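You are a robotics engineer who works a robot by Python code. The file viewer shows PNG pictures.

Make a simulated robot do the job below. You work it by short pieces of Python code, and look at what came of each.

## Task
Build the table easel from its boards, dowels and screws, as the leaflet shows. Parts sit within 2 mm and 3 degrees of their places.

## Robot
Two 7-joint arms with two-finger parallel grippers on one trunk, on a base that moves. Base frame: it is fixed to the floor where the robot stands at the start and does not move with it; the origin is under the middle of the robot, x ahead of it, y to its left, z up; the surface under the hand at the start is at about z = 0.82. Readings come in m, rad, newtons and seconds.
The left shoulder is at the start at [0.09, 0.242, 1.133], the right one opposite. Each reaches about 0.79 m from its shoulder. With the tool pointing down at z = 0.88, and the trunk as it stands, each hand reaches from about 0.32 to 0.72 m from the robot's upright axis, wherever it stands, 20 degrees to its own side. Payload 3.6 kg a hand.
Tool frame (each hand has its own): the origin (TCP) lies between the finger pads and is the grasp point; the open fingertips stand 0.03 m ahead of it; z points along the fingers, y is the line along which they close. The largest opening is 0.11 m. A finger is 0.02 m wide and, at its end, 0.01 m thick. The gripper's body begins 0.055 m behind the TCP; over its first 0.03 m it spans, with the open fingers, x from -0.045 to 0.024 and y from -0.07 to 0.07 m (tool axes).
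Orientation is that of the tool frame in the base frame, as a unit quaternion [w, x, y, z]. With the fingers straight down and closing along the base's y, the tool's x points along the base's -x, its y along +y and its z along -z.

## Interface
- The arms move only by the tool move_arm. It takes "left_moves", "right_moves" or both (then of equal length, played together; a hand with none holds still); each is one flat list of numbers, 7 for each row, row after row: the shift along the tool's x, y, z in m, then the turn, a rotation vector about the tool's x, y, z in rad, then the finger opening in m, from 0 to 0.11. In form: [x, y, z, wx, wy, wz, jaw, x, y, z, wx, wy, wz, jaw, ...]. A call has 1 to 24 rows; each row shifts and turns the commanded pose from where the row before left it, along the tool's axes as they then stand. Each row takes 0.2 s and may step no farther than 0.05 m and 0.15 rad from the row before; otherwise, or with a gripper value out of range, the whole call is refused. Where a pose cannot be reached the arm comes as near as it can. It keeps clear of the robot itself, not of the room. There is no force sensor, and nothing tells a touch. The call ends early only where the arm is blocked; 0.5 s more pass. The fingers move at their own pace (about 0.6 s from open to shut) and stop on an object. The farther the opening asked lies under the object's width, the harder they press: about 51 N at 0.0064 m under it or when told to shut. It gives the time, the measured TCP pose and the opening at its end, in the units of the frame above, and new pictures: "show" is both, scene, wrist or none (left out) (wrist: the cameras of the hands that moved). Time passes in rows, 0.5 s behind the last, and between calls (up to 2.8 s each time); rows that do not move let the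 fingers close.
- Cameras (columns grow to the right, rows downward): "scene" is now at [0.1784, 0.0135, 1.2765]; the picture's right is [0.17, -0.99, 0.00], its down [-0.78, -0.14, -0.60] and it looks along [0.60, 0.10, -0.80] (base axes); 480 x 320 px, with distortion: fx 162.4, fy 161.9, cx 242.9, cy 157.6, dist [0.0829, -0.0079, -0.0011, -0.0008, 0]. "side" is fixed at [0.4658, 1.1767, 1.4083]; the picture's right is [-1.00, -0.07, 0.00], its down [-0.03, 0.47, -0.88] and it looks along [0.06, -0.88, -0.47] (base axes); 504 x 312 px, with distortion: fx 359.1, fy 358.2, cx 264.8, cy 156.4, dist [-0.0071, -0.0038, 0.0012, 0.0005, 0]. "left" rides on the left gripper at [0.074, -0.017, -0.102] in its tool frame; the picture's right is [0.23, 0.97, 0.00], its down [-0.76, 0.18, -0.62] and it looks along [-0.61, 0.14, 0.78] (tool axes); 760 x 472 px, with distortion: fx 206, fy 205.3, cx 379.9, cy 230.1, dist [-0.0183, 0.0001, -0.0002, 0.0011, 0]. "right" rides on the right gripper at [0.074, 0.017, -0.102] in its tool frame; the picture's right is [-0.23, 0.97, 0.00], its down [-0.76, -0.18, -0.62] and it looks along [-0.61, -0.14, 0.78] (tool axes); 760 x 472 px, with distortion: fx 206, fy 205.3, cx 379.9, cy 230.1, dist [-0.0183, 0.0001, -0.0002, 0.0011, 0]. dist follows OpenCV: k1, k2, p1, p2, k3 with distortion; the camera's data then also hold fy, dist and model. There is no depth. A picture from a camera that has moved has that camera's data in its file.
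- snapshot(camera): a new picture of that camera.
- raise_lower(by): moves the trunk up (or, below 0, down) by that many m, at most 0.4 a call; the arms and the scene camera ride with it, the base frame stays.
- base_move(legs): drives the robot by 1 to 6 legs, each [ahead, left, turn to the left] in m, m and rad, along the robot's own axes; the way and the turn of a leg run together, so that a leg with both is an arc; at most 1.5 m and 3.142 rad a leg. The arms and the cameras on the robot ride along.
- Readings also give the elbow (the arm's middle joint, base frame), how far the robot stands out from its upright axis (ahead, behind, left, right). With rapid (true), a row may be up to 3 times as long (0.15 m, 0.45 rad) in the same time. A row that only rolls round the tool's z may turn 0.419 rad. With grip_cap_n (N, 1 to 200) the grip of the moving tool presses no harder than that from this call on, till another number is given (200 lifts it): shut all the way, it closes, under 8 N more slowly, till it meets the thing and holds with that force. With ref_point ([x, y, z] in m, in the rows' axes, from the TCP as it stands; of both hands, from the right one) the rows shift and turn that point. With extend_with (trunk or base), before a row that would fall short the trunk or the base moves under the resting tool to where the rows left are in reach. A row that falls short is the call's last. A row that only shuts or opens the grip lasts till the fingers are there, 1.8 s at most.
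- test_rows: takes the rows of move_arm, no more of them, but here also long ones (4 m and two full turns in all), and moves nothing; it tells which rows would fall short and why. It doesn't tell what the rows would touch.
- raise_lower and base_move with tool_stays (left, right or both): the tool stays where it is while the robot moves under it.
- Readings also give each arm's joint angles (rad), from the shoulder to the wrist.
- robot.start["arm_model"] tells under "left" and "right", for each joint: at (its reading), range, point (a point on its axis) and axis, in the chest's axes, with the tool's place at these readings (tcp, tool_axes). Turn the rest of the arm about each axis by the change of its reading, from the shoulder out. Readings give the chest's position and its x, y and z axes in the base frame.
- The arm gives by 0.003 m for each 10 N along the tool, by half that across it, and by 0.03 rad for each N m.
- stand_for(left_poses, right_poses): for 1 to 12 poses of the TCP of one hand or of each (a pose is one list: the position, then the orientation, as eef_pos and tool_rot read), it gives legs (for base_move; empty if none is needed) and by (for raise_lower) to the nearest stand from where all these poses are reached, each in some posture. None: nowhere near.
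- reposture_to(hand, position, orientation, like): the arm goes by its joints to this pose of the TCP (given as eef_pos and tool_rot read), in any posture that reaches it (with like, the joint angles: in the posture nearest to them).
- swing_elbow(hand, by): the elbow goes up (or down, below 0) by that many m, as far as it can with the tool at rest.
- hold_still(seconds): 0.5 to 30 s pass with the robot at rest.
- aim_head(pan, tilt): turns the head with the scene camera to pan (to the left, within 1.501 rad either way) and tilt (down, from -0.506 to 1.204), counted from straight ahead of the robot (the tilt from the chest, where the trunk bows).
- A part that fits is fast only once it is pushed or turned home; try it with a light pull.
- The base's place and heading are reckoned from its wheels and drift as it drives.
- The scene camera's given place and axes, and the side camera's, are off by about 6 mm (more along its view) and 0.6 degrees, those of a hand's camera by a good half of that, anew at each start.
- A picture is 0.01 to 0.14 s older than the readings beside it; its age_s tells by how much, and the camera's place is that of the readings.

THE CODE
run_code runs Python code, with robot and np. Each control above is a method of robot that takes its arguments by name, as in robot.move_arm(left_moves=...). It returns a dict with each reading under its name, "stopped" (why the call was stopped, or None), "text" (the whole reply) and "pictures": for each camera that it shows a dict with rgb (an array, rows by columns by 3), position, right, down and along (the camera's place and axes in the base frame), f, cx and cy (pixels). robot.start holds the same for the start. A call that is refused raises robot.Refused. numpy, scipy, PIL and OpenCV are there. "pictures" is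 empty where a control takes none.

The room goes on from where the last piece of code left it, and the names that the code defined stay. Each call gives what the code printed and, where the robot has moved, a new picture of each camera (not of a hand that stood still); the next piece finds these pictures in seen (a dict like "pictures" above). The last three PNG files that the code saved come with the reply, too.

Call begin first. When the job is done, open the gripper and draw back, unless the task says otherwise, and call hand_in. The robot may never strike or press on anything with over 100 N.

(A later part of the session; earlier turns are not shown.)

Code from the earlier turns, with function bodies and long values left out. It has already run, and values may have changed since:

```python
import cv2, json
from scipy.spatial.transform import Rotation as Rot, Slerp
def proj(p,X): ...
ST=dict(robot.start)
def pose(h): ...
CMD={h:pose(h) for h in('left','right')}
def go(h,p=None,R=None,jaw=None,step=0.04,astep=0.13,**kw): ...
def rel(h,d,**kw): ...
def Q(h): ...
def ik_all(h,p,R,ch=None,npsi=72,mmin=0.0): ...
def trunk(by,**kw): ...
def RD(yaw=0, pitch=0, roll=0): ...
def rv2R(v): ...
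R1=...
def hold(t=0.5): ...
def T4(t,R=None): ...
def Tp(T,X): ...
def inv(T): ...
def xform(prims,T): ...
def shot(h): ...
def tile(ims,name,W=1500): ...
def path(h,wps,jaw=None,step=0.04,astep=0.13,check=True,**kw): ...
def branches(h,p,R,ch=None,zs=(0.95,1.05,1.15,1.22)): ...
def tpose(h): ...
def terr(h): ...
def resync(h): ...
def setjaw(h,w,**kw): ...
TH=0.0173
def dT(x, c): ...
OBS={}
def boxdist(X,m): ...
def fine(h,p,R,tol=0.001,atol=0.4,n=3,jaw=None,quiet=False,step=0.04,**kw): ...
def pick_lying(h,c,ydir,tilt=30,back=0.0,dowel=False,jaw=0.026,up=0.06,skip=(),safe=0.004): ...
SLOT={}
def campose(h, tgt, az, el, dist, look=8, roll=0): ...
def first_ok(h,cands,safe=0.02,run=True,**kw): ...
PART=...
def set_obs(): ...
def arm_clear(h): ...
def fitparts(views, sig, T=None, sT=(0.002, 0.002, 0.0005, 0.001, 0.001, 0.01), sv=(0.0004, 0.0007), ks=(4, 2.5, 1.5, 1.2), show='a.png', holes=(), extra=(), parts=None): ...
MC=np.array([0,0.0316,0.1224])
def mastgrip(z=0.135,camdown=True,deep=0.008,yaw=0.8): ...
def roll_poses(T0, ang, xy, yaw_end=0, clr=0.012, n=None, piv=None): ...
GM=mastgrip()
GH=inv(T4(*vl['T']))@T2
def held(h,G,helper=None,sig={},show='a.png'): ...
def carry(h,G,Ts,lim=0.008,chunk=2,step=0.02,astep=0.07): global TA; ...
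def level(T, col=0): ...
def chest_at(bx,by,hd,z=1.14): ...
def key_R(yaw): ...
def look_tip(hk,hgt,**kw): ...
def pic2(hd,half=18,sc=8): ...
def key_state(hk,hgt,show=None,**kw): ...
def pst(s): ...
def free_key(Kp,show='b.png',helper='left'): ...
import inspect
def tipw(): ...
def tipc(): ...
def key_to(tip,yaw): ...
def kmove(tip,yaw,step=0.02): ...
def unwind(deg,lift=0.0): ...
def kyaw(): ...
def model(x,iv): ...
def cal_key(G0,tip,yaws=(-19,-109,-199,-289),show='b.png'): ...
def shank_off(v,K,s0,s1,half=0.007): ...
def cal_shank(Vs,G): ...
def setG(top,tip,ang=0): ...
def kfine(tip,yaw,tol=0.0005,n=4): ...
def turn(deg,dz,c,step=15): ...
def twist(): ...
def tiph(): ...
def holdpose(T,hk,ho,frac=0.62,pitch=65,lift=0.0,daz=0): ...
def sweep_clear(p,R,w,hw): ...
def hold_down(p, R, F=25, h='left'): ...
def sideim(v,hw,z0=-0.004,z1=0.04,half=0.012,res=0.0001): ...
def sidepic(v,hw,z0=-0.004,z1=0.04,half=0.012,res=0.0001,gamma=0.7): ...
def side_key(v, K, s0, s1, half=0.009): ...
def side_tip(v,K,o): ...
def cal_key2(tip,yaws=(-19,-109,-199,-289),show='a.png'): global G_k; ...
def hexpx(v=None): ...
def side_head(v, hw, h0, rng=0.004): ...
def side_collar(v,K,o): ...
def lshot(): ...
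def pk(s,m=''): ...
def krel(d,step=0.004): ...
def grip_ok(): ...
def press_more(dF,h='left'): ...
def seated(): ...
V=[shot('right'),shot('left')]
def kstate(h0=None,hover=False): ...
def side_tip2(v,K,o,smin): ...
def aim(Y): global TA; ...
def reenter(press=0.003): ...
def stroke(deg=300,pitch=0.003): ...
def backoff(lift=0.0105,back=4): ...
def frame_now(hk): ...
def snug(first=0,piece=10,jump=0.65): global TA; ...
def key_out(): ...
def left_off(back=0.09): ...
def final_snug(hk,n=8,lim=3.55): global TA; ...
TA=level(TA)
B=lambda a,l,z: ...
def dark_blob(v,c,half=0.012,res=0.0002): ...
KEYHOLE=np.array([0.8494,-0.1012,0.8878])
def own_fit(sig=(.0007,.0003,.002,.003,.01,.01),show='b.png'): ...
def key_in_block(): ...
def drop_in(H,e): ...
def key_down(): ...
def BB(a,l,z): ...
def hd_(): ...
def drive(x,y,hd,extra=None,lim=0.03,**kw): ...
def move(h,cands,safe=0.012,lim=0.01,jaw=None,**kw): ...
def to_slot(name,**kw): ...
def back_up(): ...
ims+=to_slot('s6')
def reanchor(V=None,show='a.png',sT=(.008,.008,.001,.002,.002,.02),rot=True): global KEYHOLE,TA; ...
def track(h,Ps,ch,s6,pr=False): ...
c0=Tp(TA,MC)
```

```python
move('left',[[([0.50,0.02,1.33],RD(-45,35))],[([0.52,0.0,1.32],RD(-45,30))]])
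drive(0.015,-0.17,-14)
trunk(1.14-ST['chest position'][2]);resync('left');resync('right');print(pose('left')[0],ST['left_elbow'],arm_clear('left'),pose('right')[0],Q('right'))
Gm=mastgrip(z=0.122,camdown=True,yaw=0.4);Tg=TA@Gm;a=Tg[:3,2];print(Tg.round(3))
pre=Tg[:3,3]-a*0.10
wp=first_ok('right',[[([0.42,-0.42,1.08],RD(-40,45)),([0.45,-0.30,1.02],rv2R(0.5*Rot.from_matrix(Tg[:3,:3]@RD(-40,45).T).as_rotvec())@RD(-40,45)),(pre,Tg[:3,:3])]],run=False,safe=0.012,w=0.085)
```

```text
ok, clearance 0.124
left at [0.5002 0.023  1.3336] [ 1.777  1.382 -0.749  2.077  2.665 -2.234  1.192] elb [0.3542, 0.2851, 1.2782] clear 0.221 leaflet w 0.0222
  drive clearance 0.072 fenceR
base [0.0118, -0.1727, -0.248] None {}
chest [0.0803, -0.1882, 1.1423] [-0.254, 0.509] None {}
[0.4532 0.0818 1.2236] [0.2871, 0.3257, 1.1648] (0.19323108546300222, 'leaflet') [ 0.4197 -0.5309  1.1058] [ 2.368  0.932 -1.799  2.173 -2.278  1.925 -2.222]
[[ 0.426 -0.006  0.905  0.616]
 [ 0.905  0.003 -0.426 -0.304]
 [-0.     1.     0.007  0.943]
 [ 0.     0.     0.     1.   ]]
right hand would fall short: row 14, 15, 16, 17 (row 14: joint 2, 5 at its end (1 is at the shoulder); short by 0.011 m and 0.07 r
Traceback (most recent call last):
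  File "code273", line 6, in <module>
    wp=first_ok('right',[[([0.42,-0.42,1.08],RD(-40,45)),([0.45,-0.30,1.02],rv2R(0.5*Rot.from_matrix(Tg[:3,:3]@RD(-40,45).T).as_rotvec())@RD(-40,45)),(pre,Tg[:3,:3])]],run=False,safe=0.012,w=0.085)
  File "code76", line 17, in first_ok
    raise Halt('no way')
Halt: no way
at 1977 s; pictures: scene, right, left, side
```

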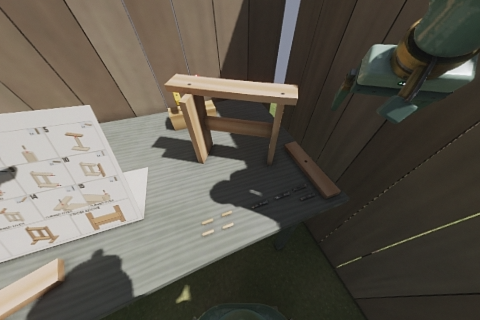

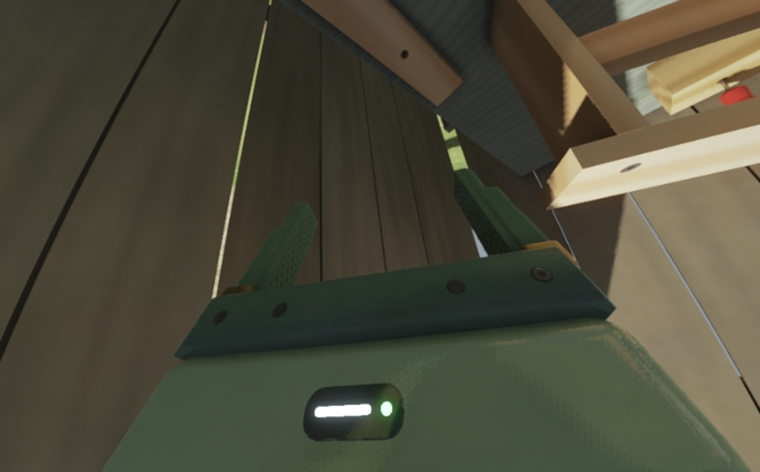

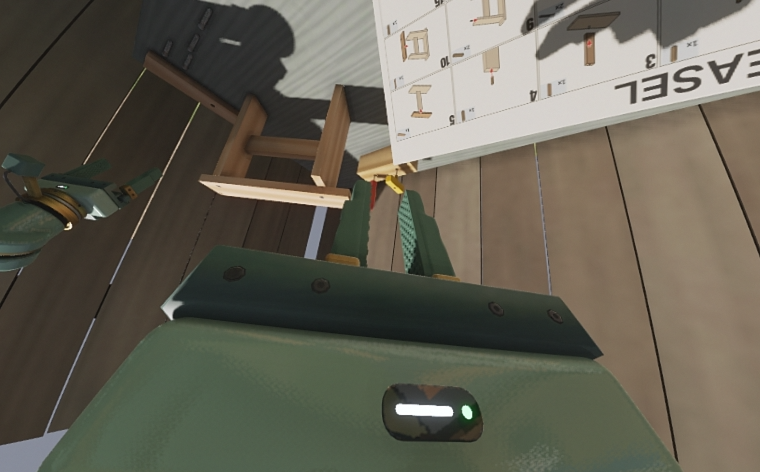

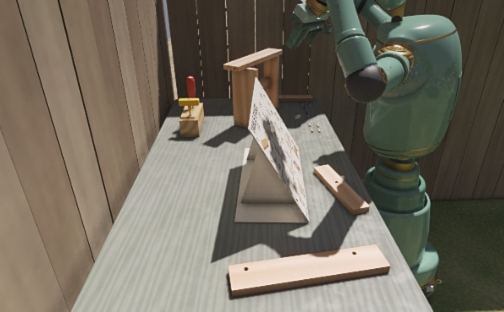

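```python
for b in [(0.012,-0.173,-14),(0.03,-0.2,-10),(0.0,-0.22,-5)]:
  for z in (1.2,1.28):
    for cd,ang in((True,180),(True,-180),(False,-180)):
        Gm=mastgrip(z=0.122,camdown=cd,yaw=0.4);Ts=roll_poses(TA,ang,c0[:2],yaw_end=8,n=12,clr=0.006);Ps=[((T@Gm)[:3,3],(T@Gm)[:3,:3]) for T in Ts]
        print(b,z,cd,ang,track('left',Ps,chest_at(*b,z),-1))
```

```text
(0.012, -0.173, -14) 1.2 True 180 (0.5, np.float64(0.051), 'min|q6| 0.89', array([ 0.7,  0.2, -1. ,  1.5, -0.7, -0.9,  0.1]), array([ 1.5,  0.2, -2.1,  1.5,  0.2, -1.7, -2.1]))
(0.012, -0.173, -14) 1.2 True -180 (0.07, np.float64(0.04), 'min|q6| 0.47', array([ 0.7,  0.2, -1. ,  1.5, -0.7, -0.9,  0.1]), array([ 0.4, -0.3, -0.3,  1.5, -1. , -0.5,  2.5]))
(0.012, -0.173, -14) 1.2 False -180 (0.44, np.float64(0.048), 'min|q6| 0.94', array([ 1.2,  0.3, -1.7,  1.5, -0.2, -1.4, -2.4]), array([ 0.6,  0. , -0.8,  1.5, -0.7, -0.9, -0.1]))
(0.012, -0.173, -14) 1.28 True 180 (0.46, np.float64(0.069), 'min|q6| 1.12', array([ 1. ,  0.2, -1.6,  1.1, -0.6, -1.1,  0.8]), array([ 1.2,  0.1, -2.1,  1.1,  0. , -1.5, -2. ]))
(0.012, -0.173, -14) 1.28 True -180 None
(0.012, -0.173, -14) 1.28 False -180 (0.4, np.float64(0.069), 'min|q6| 0.81', array([ 1. ,  0.2, -1.6,  1.1, -0.6, -1.1, -2.3]), array([ 0.6,  0. , -0.9,  1.1, -1. , -0.9,  0.3]))
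(0.03, -0.2, -10) 1.2 True 180 (0.5, np.float64(0.05), 'min|q6| 0.86', array([ 0.7,  0.2, -1. ,  1.6, -0.7, -0.9,  0.1]), array([ 1.5,  0.2, -2.1,  1.6,  0.2, -1.7, -2.1]))
(0.03, -0.2, -10) 1.2 True -180 (0.06, np.float64(0.037), 'min|q6| 0.44', array([ 0.7,  0.2, -1. ,  1.6, -0.7, -0.9,  0.1]), array([ 0.3, -0.3, -0.4,  1.6, -0.9, -0.4,  2.4]))
(0.03, -0.2, -10) 1.2 False -180 (0.44, np.float64(0.041), 'min|q6| 0.91', array([ 1.3,  0.3, -1.9,  1.6, -0.2, -1.4, -2.3]), array([ 0.6,  0. , -0.8,  1.6, -0.7, -0.9, -0.1]))
(0.03, -0.2, -10) 1.28 True 180 (0.47, np.float64(0.069), 'min|q6| 1.03', array([ 0.9,  0.2, -1.5,  1.2, -0.7, -1. ,  0.7]), array([ 1.2,  0.1, -2.1,  1.2, -0. , -1.5, -2. ]))
(0.03, -0.2, -10) 1.28 True -180 None
(0.03, -0.2, -10) 1.28 False -180 (0.29, np.float64(0.069), 'min|q6| 0.60', array([ 0.9,  0.2, -1.5,  1.2, -0.7, -1. , -2.4]), array([ 0.5, -0.1, -0.7,  1.2, -1.2, -0.6,  0.2]))
(0.0, -0.22, -5) 1.2 True 180 (0.42, np.float64(0.069), 'min|q6| 0.85', array([ 0.9,  0.2, -1.2,  1.4, -0.6, -0.8,  0.3]), array([ 1.6,  0.1, -2.1,  1.4,  0.2, -1.5, -2.1]))
(0.0, -0.22, -5) 1.2 True -180 (0.02, np.float64(0.057), 'min|q6| 0.34', array([ 0.9,  0.2, -1.2,  1.4, -0.6, -0.8,  0.3]), array([ 0.4, -0.4, -0.3,  1.4, -0.8, -0.3,  2.2]))
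(0.0, -0.22, -5) 1.2 False -180 (0.38, np.float64(0.058), 'min|q6| 0.75', array([ 1.3,  0.2, -1.8,  1.4, -0.3, -1.2, -2.3]), array([ 0.6, -0. , -0.8,  1.4, -0.7, -0.8, -0.2]))
(0.0, -0.22, -5) 1.28 True 180 (0.36, np.float64(0.069), 'min|q6| 0.91', array([ 1. ,  0.1, -1.6,  1. , -0.8, -0.9,  0.9]), array([ 1.3, -0. , -2.2,  1. , -0.1, -1.3, -2. ]))
(0.0, -0.22, -5) 1.28 True -180 None
(0.0, -0.22, -5) 1.28 False -180 (0.29, np.float64(0.069), 'min|q6| 0.54', array([ 1. ,  0.1, -1.6,  1. , -0.8, -0.9, -2.3]), array([ 0.6, -0.1, -0.8,  1. , -1.3, -0.6,  0.3]))
at 1977 s; pictures: none, as the robot has not moved
```

```python
trunk(1.26-ST['chest position'][2]);resync('left');resync('right')
pc,Rc=campose('right',Tp(TA,MC),35,32,0.46,look=2);print(pc)
move('right',[[(pc,Rc)]],jaw=0.1)
Gm=mastgrip(z=0.122,camdown=True,yaw=0.4);Tg=TA@Gm;a=Tg[:3,2];pre=Tg[:3,3]-a*0.09
def slerp(R0,R1,t): return rv2R(t*Rot.from_matrix(R1@R0.T).as_rotvec())@R0
R1=RD(-50,45)
move('left',[[([0.47,-0.15,1.22],R1),([0.47,-0.24,1.08],slerp(R1,Tg[:3,:3],0.5)),(pre,Tg[:3,:3])]],jaw=0.08,w=0.08)
V=[shot('left'),shot('right')];reanchor(V,sT=(.003,.003,.001,.002,.002,.01))
T2=fitparts(V,{'mast':(.0002,.0002,.0001,.001,.001,.03)},show='a.png')
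```

```text
chest [0.049, -0.1794, 1.2573] [-0.372, 0.391] None {}
[ 0.4119 -0.4759  1.1912]
right hand would fall short: row 10 (row 10: joint 7 at its end (1 is at the shoulder); short by 0.003 m and 0.052 rad; another po
Traceback (most recent call last):
  File "code275", line 3, in <module>
    move('right',[[(pc,Rc)]],jaw=0.1)
    ~~~~^^^^^^^^^^^^^^^^^^^^^^^^^^^^^
  File "code262", line 16, in move
    wp=first_ok(h,cands,run=False,safe=safe,**kw);slow(h,wp,lim=lim,chunk=4,step=0.04,astep=0.13,jaw=jaw)
  File "code76", line 17, in first_ok
    raise Halt('no way')
Halt: no way
at 1979 s; pictures: scene, right, left, side
```

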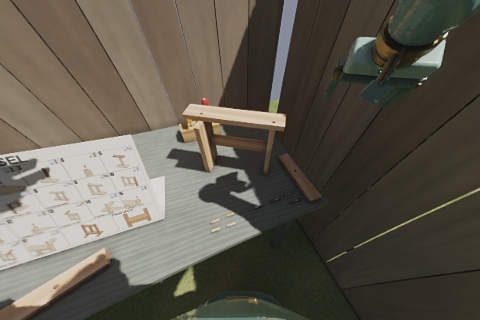

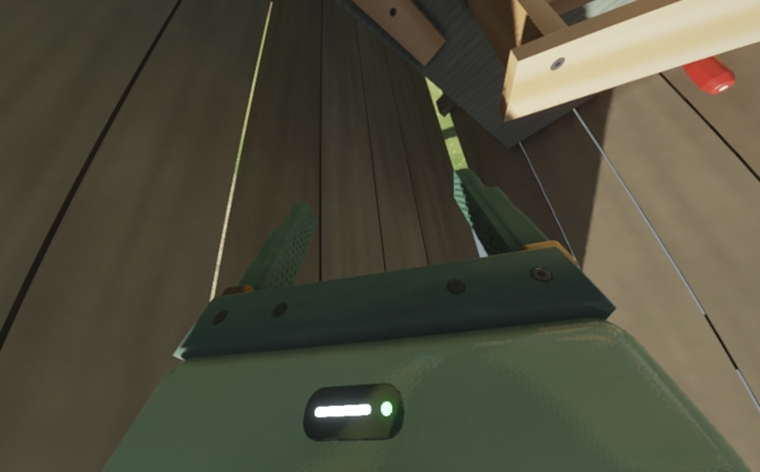

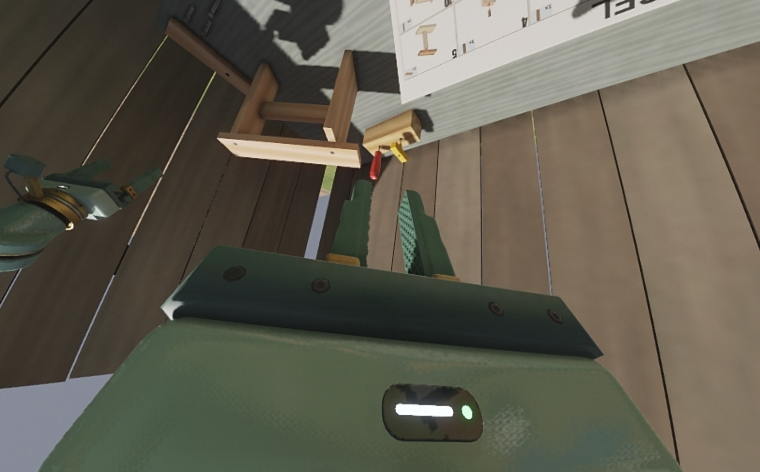

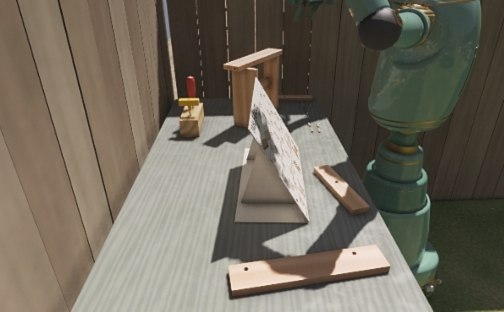

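```python
move('right',[[([0.38,-0.49,1.19],RD(10,35))],[([0.38,-0.49,1.19],RD(0,35))]],jaw=0.1)
Gm=mastgrip(z=0.122,camdown=True,yaw=0.4);Tg=TA@Gm;a=Tg[:3,2];pre=Tg[:3,3]-a*0.09
def slerp(R0,R1,t): return rv2R(t*Rot.from_matrix(R1@R0.T).as_rotvec())@R0
R1=RD(-50,45)
move('left',[[([0.47,-0.15,1.22],R1),([0.47,-0.24,1.08],slerp(R1,Tg[:3,:3],0.5)),(pre,Tg[:3,:3])]],jaw=0.08,w=0.08)
V=[shot('left'),shot('right')];reanchor(V,sT=(.003,.003,.001,.002,.002,.01))
T2=fitparts(V,{'mast':(.0002,.0002,.0001,.001,.001,.03)},show='a.png')
```

```text
ok, clearance 0.061
right at [ 0.3801 -0.49    1.1887] [ 2.15   1.155 -1.773  2.321 -2.089  1.381 -2.726] elb [0.0712, -0.7176, 1.3216] clear 0.053 fenceR w 0.1
ok, clearance 0.046
left at [ 0.5332 -0.2639  0.9438] [ 1.171  0.323 -2.026  1.623 -0.169 -1.682  1.038] elb [0.3981, 0.0566, 1.1017] clear 0.074 table w 0.0803
 fit: pts [(230, 237), (444, 530)] med px 0.16
  frame [-1.1  0.6 -0.7] [-0.06 -0.13  0.27] sd [0.3 0.3 0.3]
  shift [-1.   0.6 -0. ] turn 0.27
 fit: pts [(233, 238), (507, 531)] med px 0.15
  frame [ 0.1 -0.3 -0.1] [-0.05  0.01 -0.16] sd [0.3 0.3 0.3]
   mast [ 0.34 -0.32 -0.  ] [-0.    0.04  6.82] sd [0.12 0.15 0.1 ] [0.06 0.05 0.41]
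at 1989 s; pictures: scene, right, left, side, a.png
```

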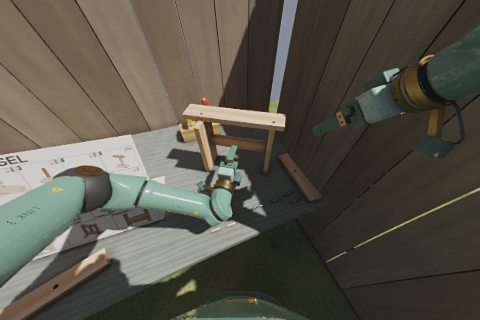

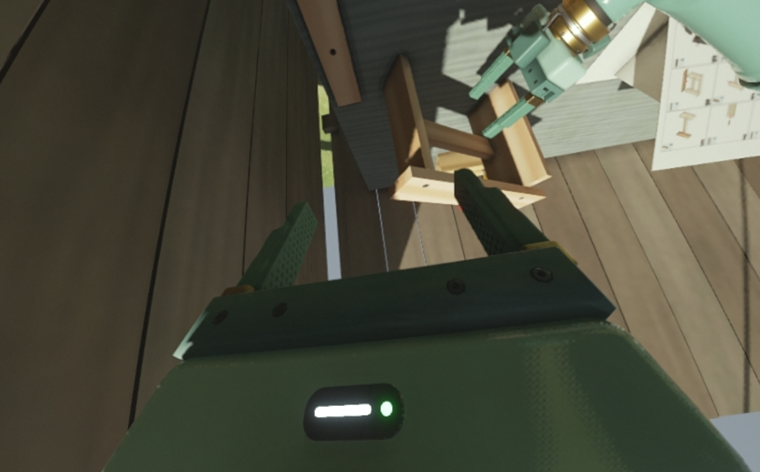

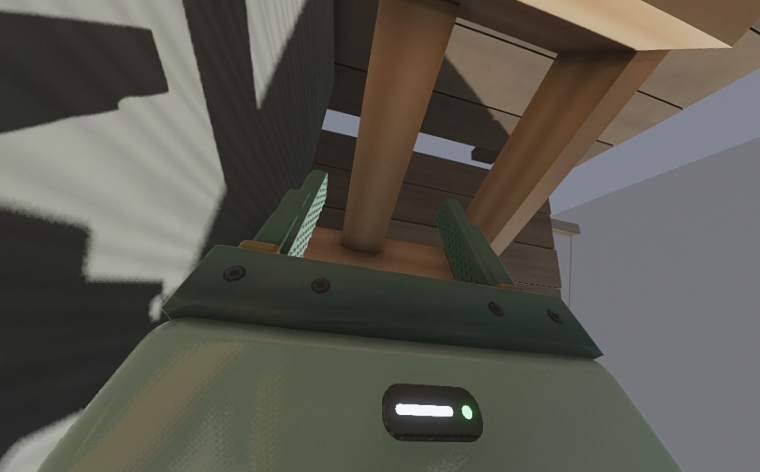

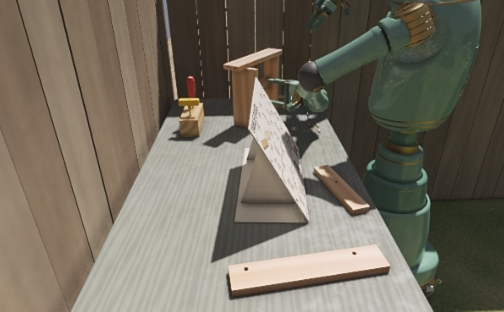

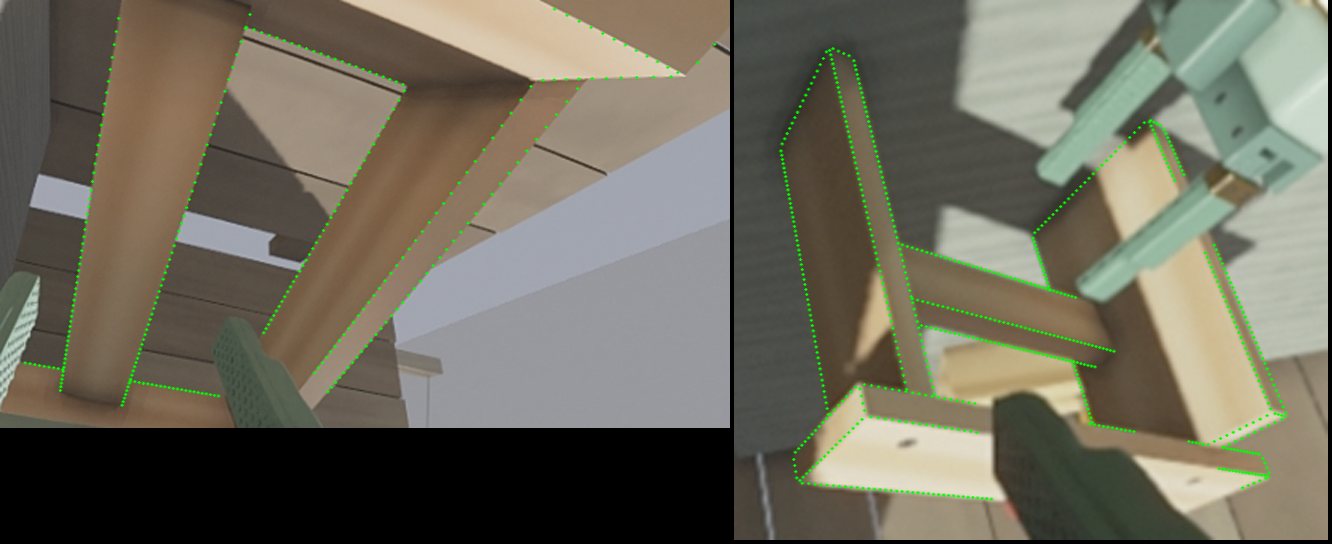

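```python
print(np.degrees(np.arctan2(PART['mast'][0][1][1,0],PART['mast'][0][1][0,0])))
def junction(v,T,z,half=0.05,res=0.0002,cy=0.0316,gamma=0.6):
    g=np.arange(-half,half,res);X=np.stack(np.broadcast_arrays(g[None,:],cy-g[:,None]*1.0,z),-1).reshape(-1,3);uv=proj(v,Tp(T,X)).reshape(len(g),len(g),2).astype(np.float32)
    im=cv2.remap(np.asarray(v['rgb']),uv[...,0],uv[...,1],cv2.INTER_CUBIC).astype(np.float32);im=np.ascontiguousarray((255*np.clip(im/np.percentile(im,90),0,1)**gamma).astype(np.uint8))
    px=lambda x,y:(int(round((x+half)/res)),int(round((cy-y+half)/res)))
    for x in np.arange(-0.025,0.0251,0.005):
        for y in(cy-TH/2,cy+TH/2): cv2.circle(im,px(x,y),1,(0,255,0),-1)
    return im
tile([junction(V[0],T2,TH/2),junction(V[0],T2,0.2448-TH/2),junction(V[1],T2,TH/2)],'a.png')
```

```text
-0.8
at 1989 s; pictures: a.png
```

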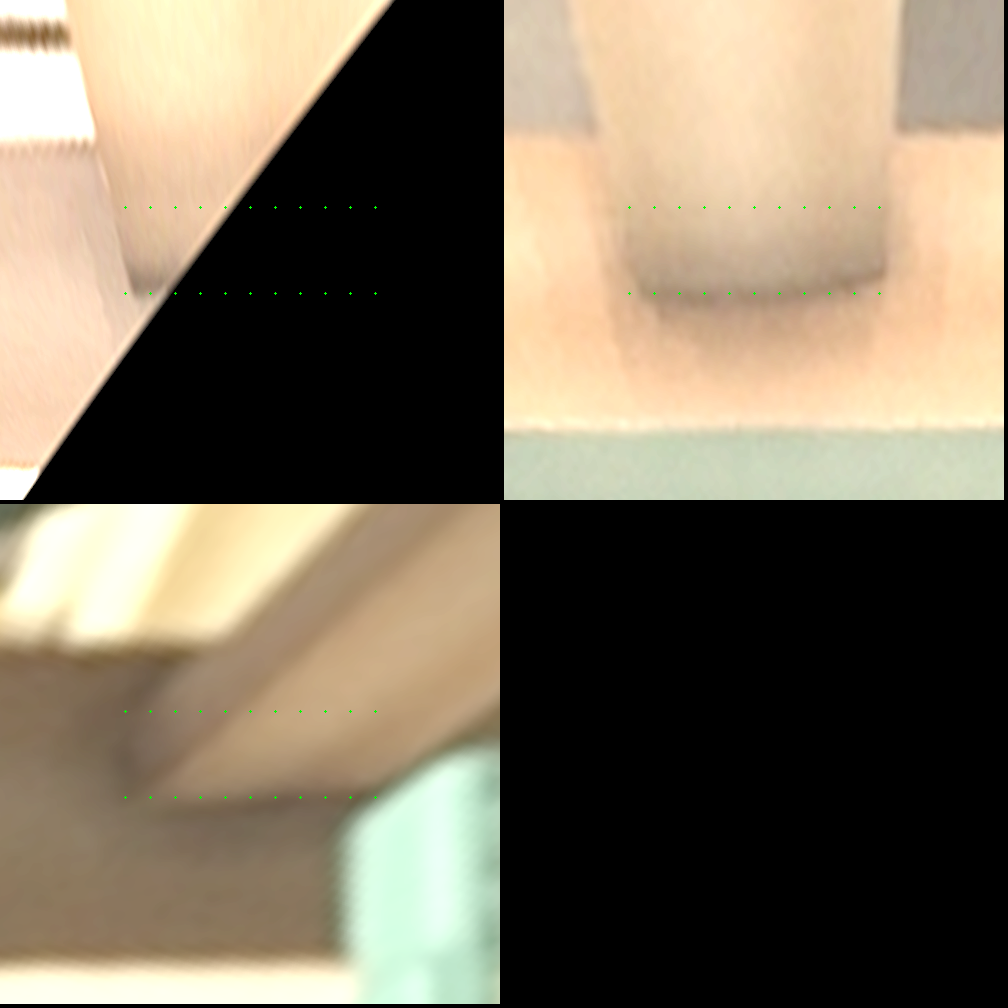

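```python
PART['mast']=[('box',T4([0,0.0316,0.1224]),(0.05,TH,0.2275))];set_obs()
Gm=mastgrip(z=0.122,camdown=True,yaw=0.0);Tg=TA@Gm;a=Tg[:3,2]
fine('left',Tg[:3,3]-a*0.05,Tg[:3,:3],skip=('asm',),n=2,tol=0.0015,atol=0.5)
go('left',Tg[:3,3],Tg[:3,:3],step=0.015,quiet=True,check=False);print(terr('left'))
setjaw('left',0.056);setjaw('left',0.0,grip_cap_n=15);print(ST['left_width'],terr('left'));setjaw('left',0.0,grip_cap_n=200);print(ST['left_width'],terr('left'))
V=[shot('left'),shot('right')];T2=fitparts(V,{'mast':(.0002,.0002,.0001,.001,.001,.05)},show='a.png',sT=(.002,.002,.001,.01,.01,.01))
tile([junction(V[1],T2,TH/2)],'b.png')
```

```text
left fine err [-0.8 -0.6 -1.1] 0.20 deg iters 1
(array([-1.8, -1.7, -1. ]), array([ 0.05, -0.16, -0.02]))
0.0507 (array([-1.4, -1.3, -0.5]), array([ 0.1 , -0.04, -0.05]))
0.0499 (array([-0.2, -1.5, -0.4]), array([0.06, 0.02, 0.02]))
 fit: pts [(99, 99), (385, 407)] med px 0.15
  frame [ 0.6 -0.7  0. ] [-0.09 -0.06 -0.09] sd [0.4 0.3 0.3]
   mast [ 0.16 -0.16 -0.  ] [ 0.01 -0.    4.23] sd [0.13 0.16 0.1 ] [0.06 0.05 0.76]
at 1994 s; pictures: scene, left, side, a.png, b.png
```

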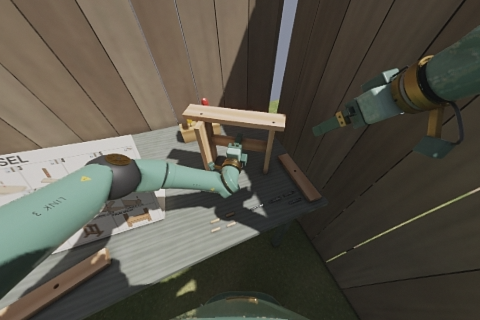

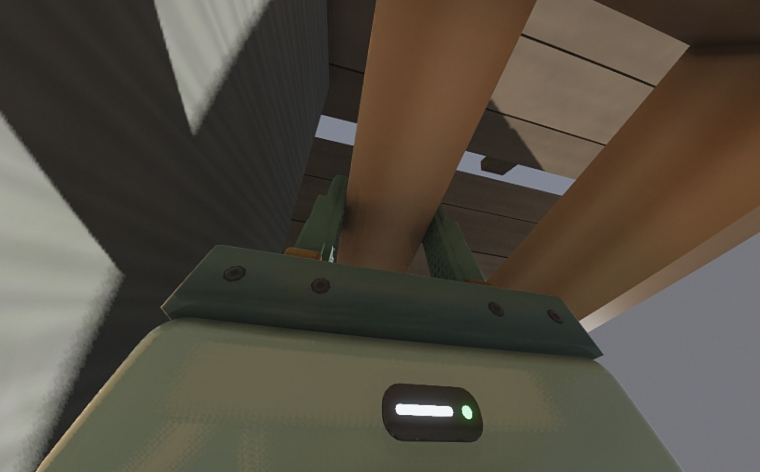

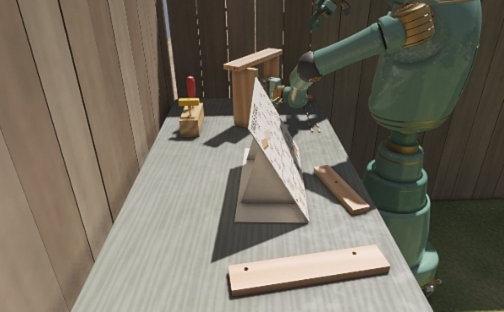

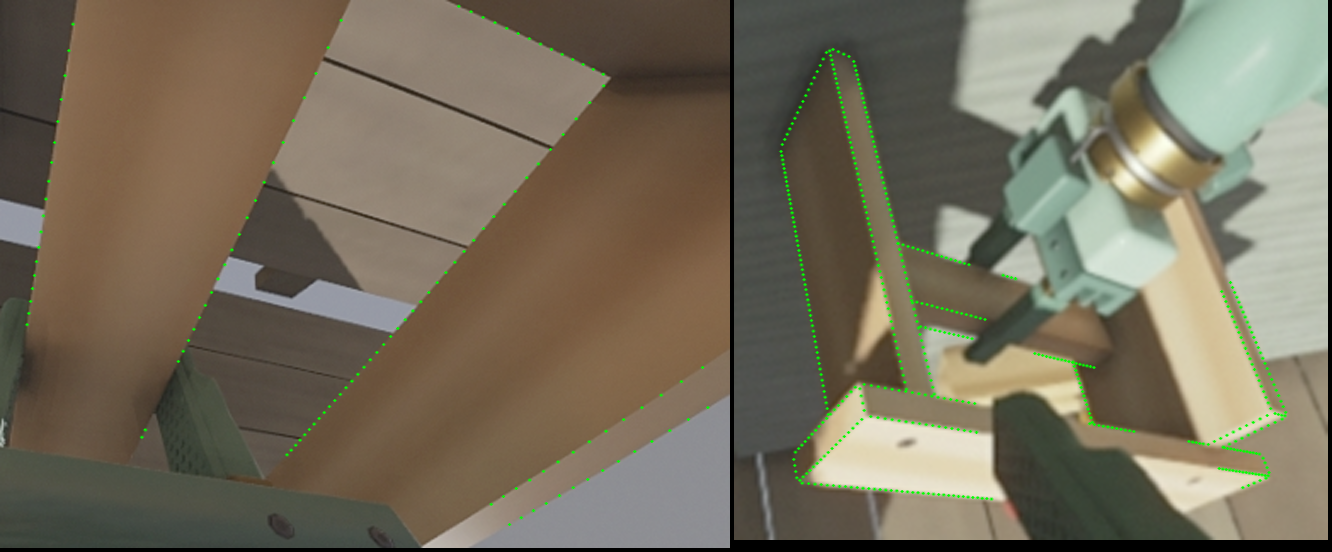

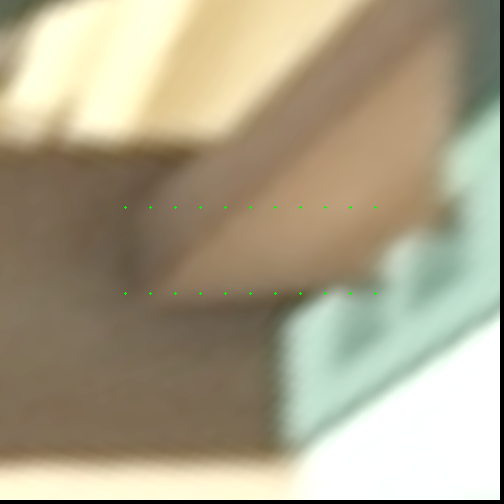

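```python
def twist_mast(h,deg,T,down=0.0015):
    c=Tp(T,MC);p,R=CMD[h];wps=[(p-[0,0,down],R)]
    for t in np.linspace(0,1,5)[1:]:
        D=rv2R(T[:3,2]*np.radians(deg)*t);wps.append((c+D@(p-c)-[0,0,down],D@R))
    r=path(h,wps,check=False,quiet=True);print('  after twist',terr(h),ST[h+'_width']);rel(h,[0,0,down],quiet=True,check=False)
twist_mast('left',-6.2,TA)
setjaw('left',0.06);setjaw('left',0.08)
go('left',Tg[:3,3]-a*0.10,Tg[:3,:3],step=0.02,quiet=True,check=False)
V=[shot('left'),shot('right')];T2=fitparts(V,{'mast':(.0002,.0002,.0001,.001,.001,.05)},show='a.png',sT=(.002,.002,.001,.01,.01,.01))
tile([junction(V[0],T2,0.2448-TH/2),junction(V[1],T2,TH/2)],'b.png')
```

```text
after twist (array([-0.3, -1.2,  0.9]), array([-0.19, -0.6 ,  0.06])) 0.0499
 fit: pts [(234, 241), (509, 531)] med px 0.17
  frame [-0.3  0.  -0.3] [-0.07  0.07 -0.22] sd [0.3 0.3 0.3]
   mast [ 0.34 -0.23 -0.  ] [-0.    0.05  0.16] sd [0.12 0.15 0.1 ] [0.05 0.05 0.4 ]
at 1998 s; pictures: scene, left, side, a.png, b.png
```

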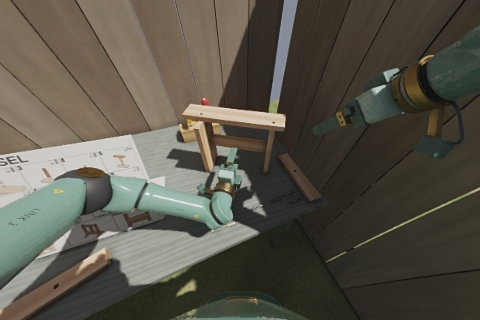

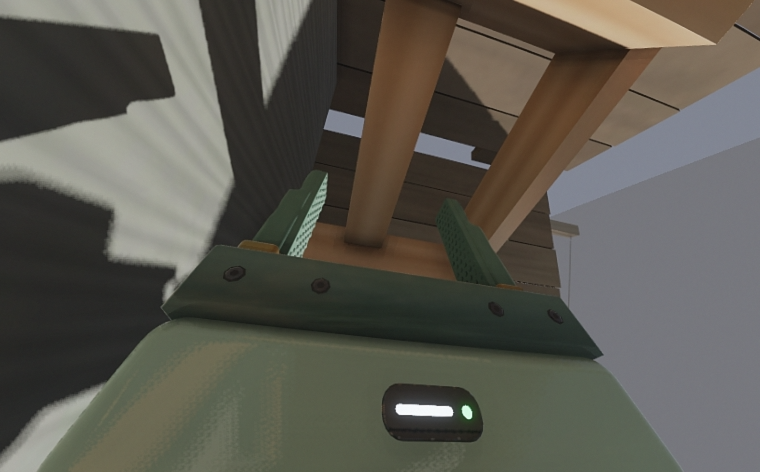

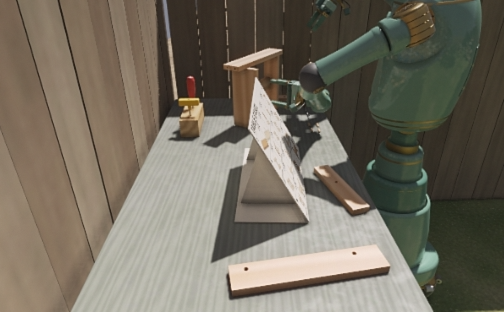

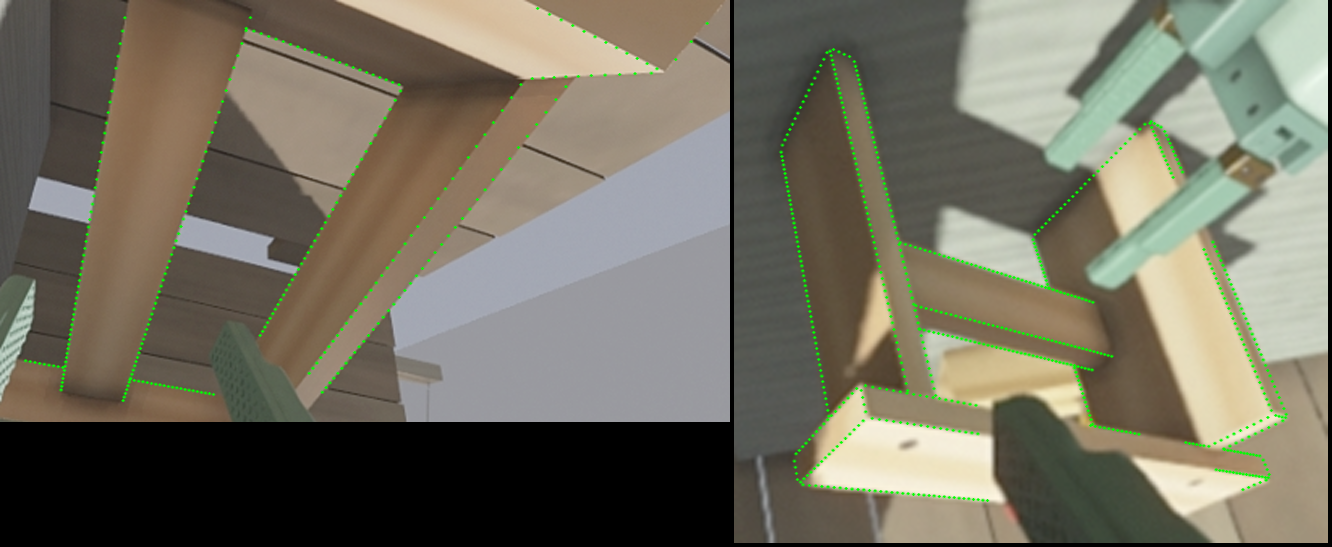

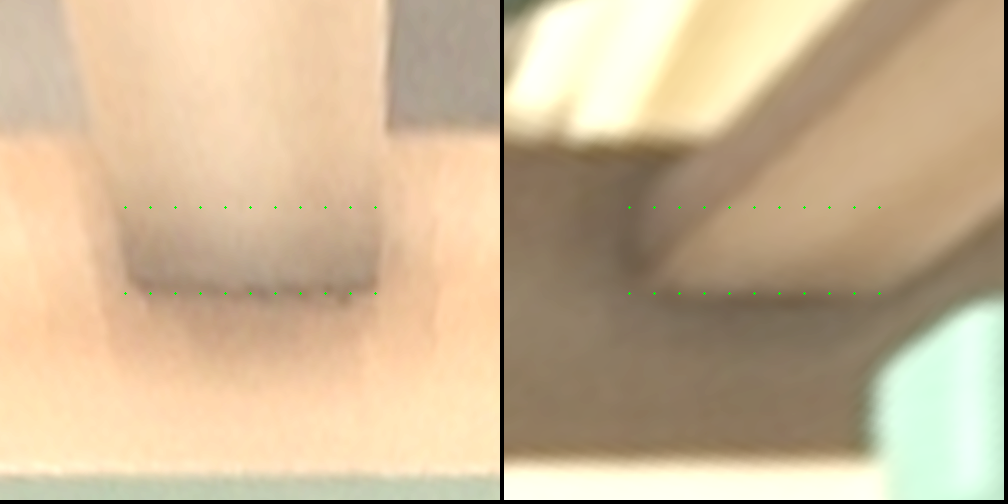

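```python
TA=level(T2);set_obs();Tg=TA@Gm;a=Tg[:3,2]
fine('left',Tg[:3,3]-a*0.05,Tg[:3,:3],skip=('asm',),n=2,tol=0.0015,atol=0.4)
go('left',Tg[:3,3],Tg[:3,:3],step=0.015,quiet=True,check=False)
setjaw('left',0.056);setjaw('left',0.0,grip_cap_n=15);setjaw('left',0.0,grip_cap_n=200);print(ST['left_width'],terr('left'))
GH=inv(T4(*tpose('left')))@TA
rel('left',[0,0,0.007],step=0.003,quiet=True,check=False);hold(0.5);print(terr('left'))
T2=held('left',GH,'right',sig={'mast':(.0002,.0002,.0001,.001,.001,.05)});print(np.degrees(Rot.from_matrix(T2[:3,:3]@TA[:3,:3].T).as_rotvec()).round(2))
```

```text
left fine err [ 0.2 -0.4 -1. ] 0.08 deg iters 1
0.0498 (array([-0.3,  1.2, -1.2]), array([ 0.34,  0.17, -0.03]))
(array([-0.5,  1.1,  0.4]), array([ 0.06,  0.22, -0.01]))
 fit: pts [(100, 100), (385, 406)] med px 0.16
  frame [-1.1  0.2 -0.4] [-0.14 -0.03 -0.02] sd [0.3 0.3 0.3]
   mast [ 0.33 -0.05 -0.  ] [ 0.01  0.   -0.47] sd [0.13 0.16 0.1 ] [0.06 0.05 0.56]
  w 0.0498 lowest mm 7.1
[-0.41  0.02 -0.  ]
at 2006 s; pictures: scene, left, side, a.png
```

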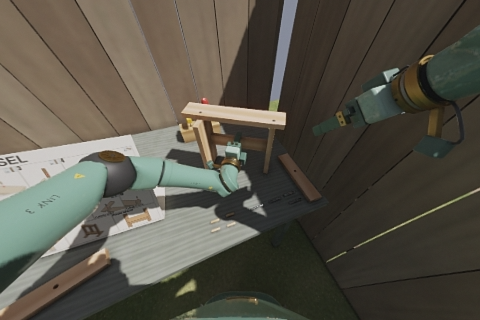

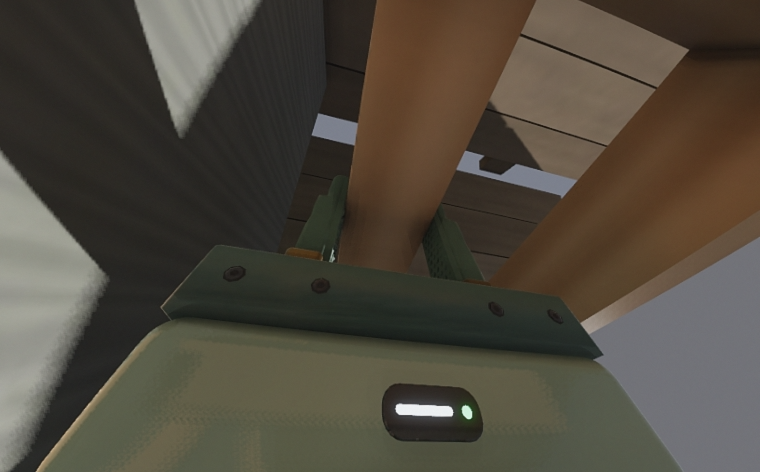

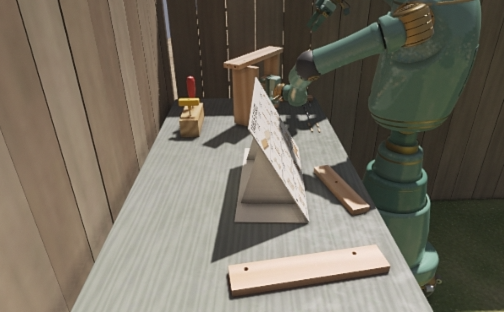

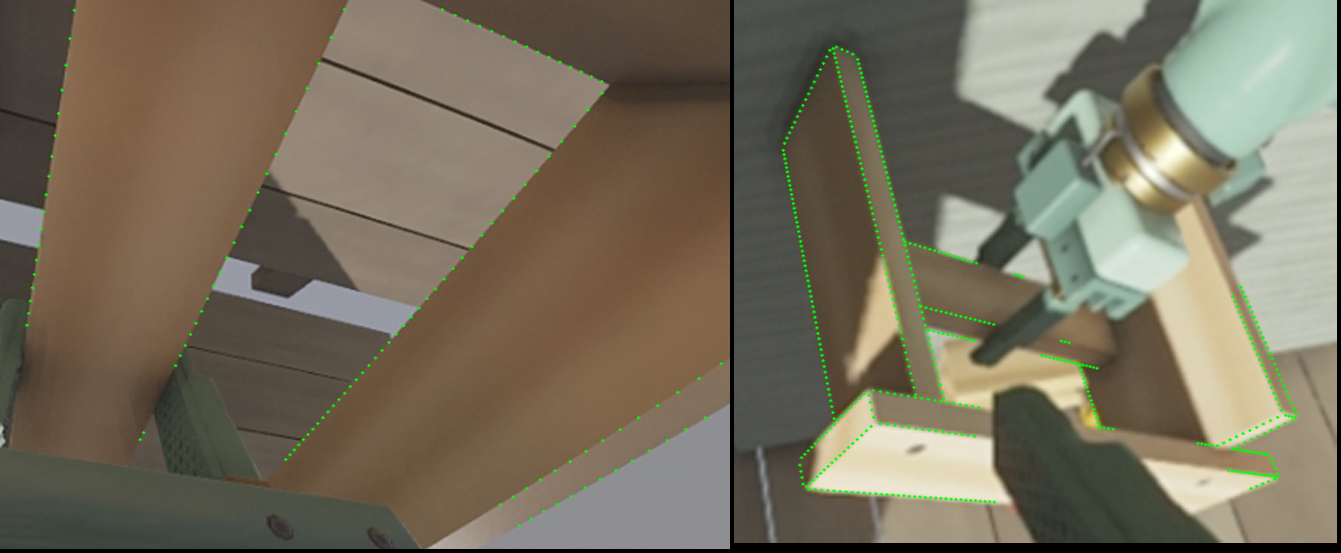

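```python
TL0=TA.copy();c0=Tp(TA,MC);xy=np.array([0.605,-0.265]);GH=held.G
Tm=dT(np.r_[xy-c0[:2],0.008,0,0,np.radians(12)],c0)@TL0
ROLL=roll_poses(Tm,180,xy,0,clr=0.009,n=36)
carry('left',GH,[Tm]+ROLL[:19])
T2=held('left',GH,'right',sig={'mast':(.0002,.0002,.0001,.001,.001,.05)})
```

```text
part clearance (0.055, 'foot1')
left at [ 0.5985 -0.2586  0.9902] [ 1.461  0.166 -2.222  1.532  0.354 -1.878 -0.3  ] elb [0.4195, 0.0063, 1.1767] worst (0.0784729080759116, 'asm') w 0.0498
 fit: pts [(100, 100), (412, 424)] med px 0.13
  frame [-0.8 -0.5  0.4] [ 0.17 -0.05 -0.16] sd [0.3 0.3 0.3]
   mast [0.41 0.14 0.  ] [ 0.03 -0.01 -0.96] sd [0.13 0.16 0.1 ] [0.05 0.05 0.52]
  w 0.0498 lowest mm 8.6
at 2022 s; pictures: scene, left, side, a.png
```

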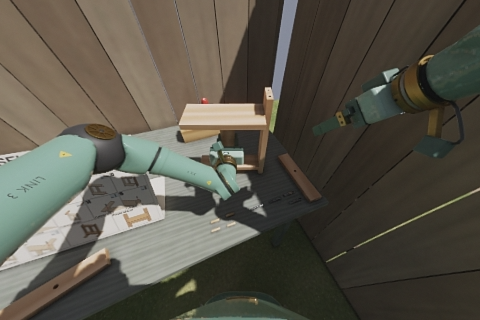

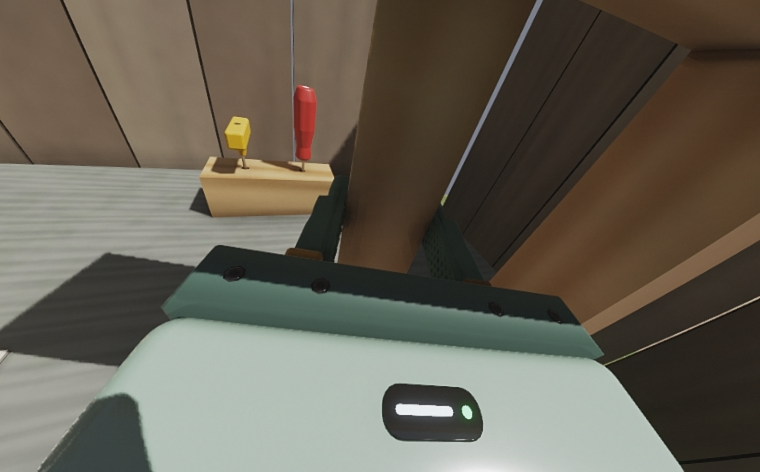

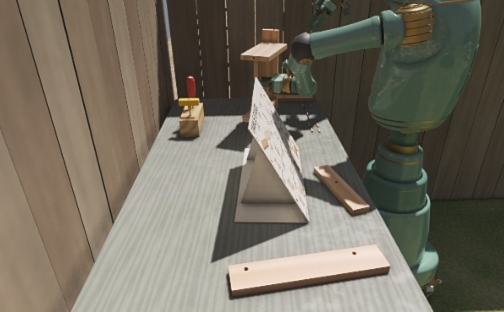

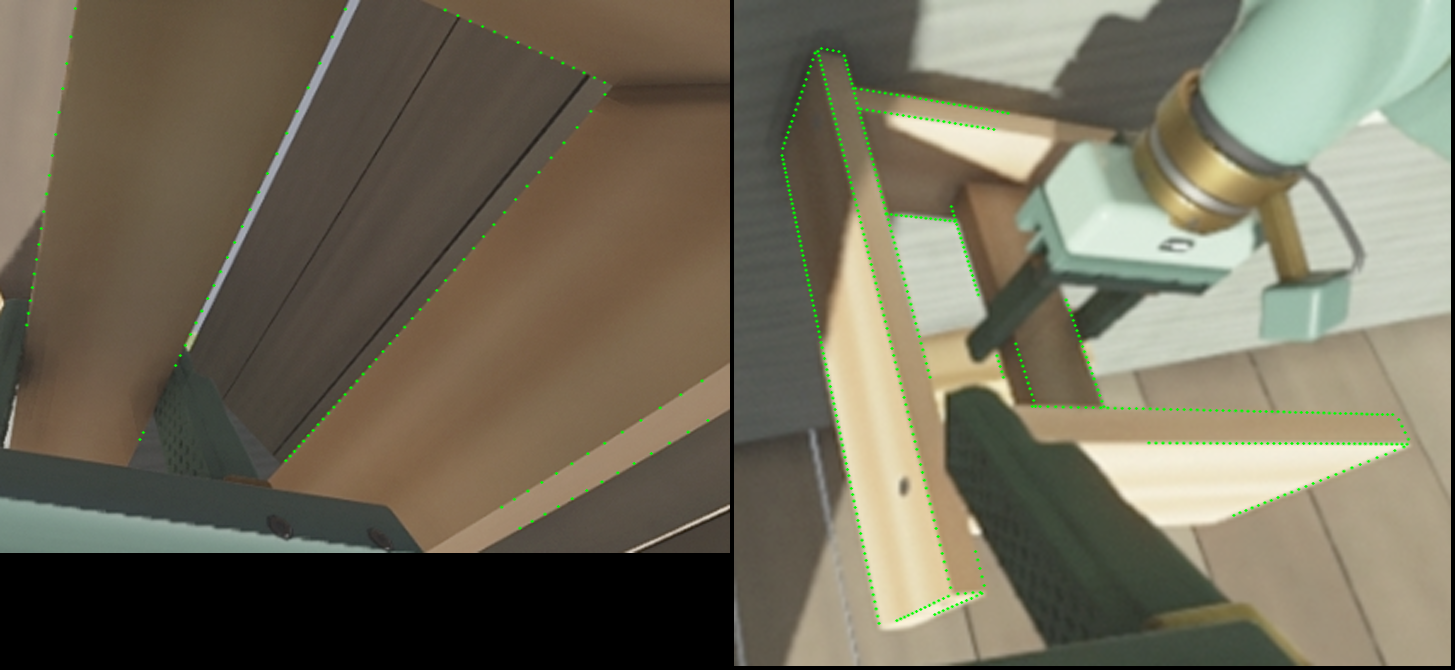

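```python
GH=held.G
carry('left',GH,ROLL[19:])
T2=held('left',GH,'right',sig={'mast':(.0002,.0002,.0001,.001,.001,.05)});print(T2.round(3))
```

```text
part clearance (0.036, 'foot1')
left at [ 0.5968 -0.2631  0.9688] [ 1.407  0.136 -2.236  1.452  0.314 -1.854 -1.852] elb [0.4193, -0.0056, 1.1618] worst (0.08389420357723844, 'asm') w 0.0498
 fit: pts [(97, 98), (362, 382)] med px 0.13
  frame [-0.   0.1  1.7] [ 0.11  0.16 -0.06] sd [0.3 0.3 0.3]
   mast [ 0.07 -0.05  0.  ] [-0.01 -0.01 -2.37] sd [0.13 0.16 0.1 ] [0.06 0.05 0.55]
  w 0.0498 lowest mm 9.2
[[ 0.006  0.974  0.226  0.546]
 [-0.004 -0.226  0.974 -0.376]
 [ 1.    -0.007  0.002  0.969]
 [ 0.     0.     0.     1.   ]]
at 2038 s; pictures: scene, left, side, a.png
```

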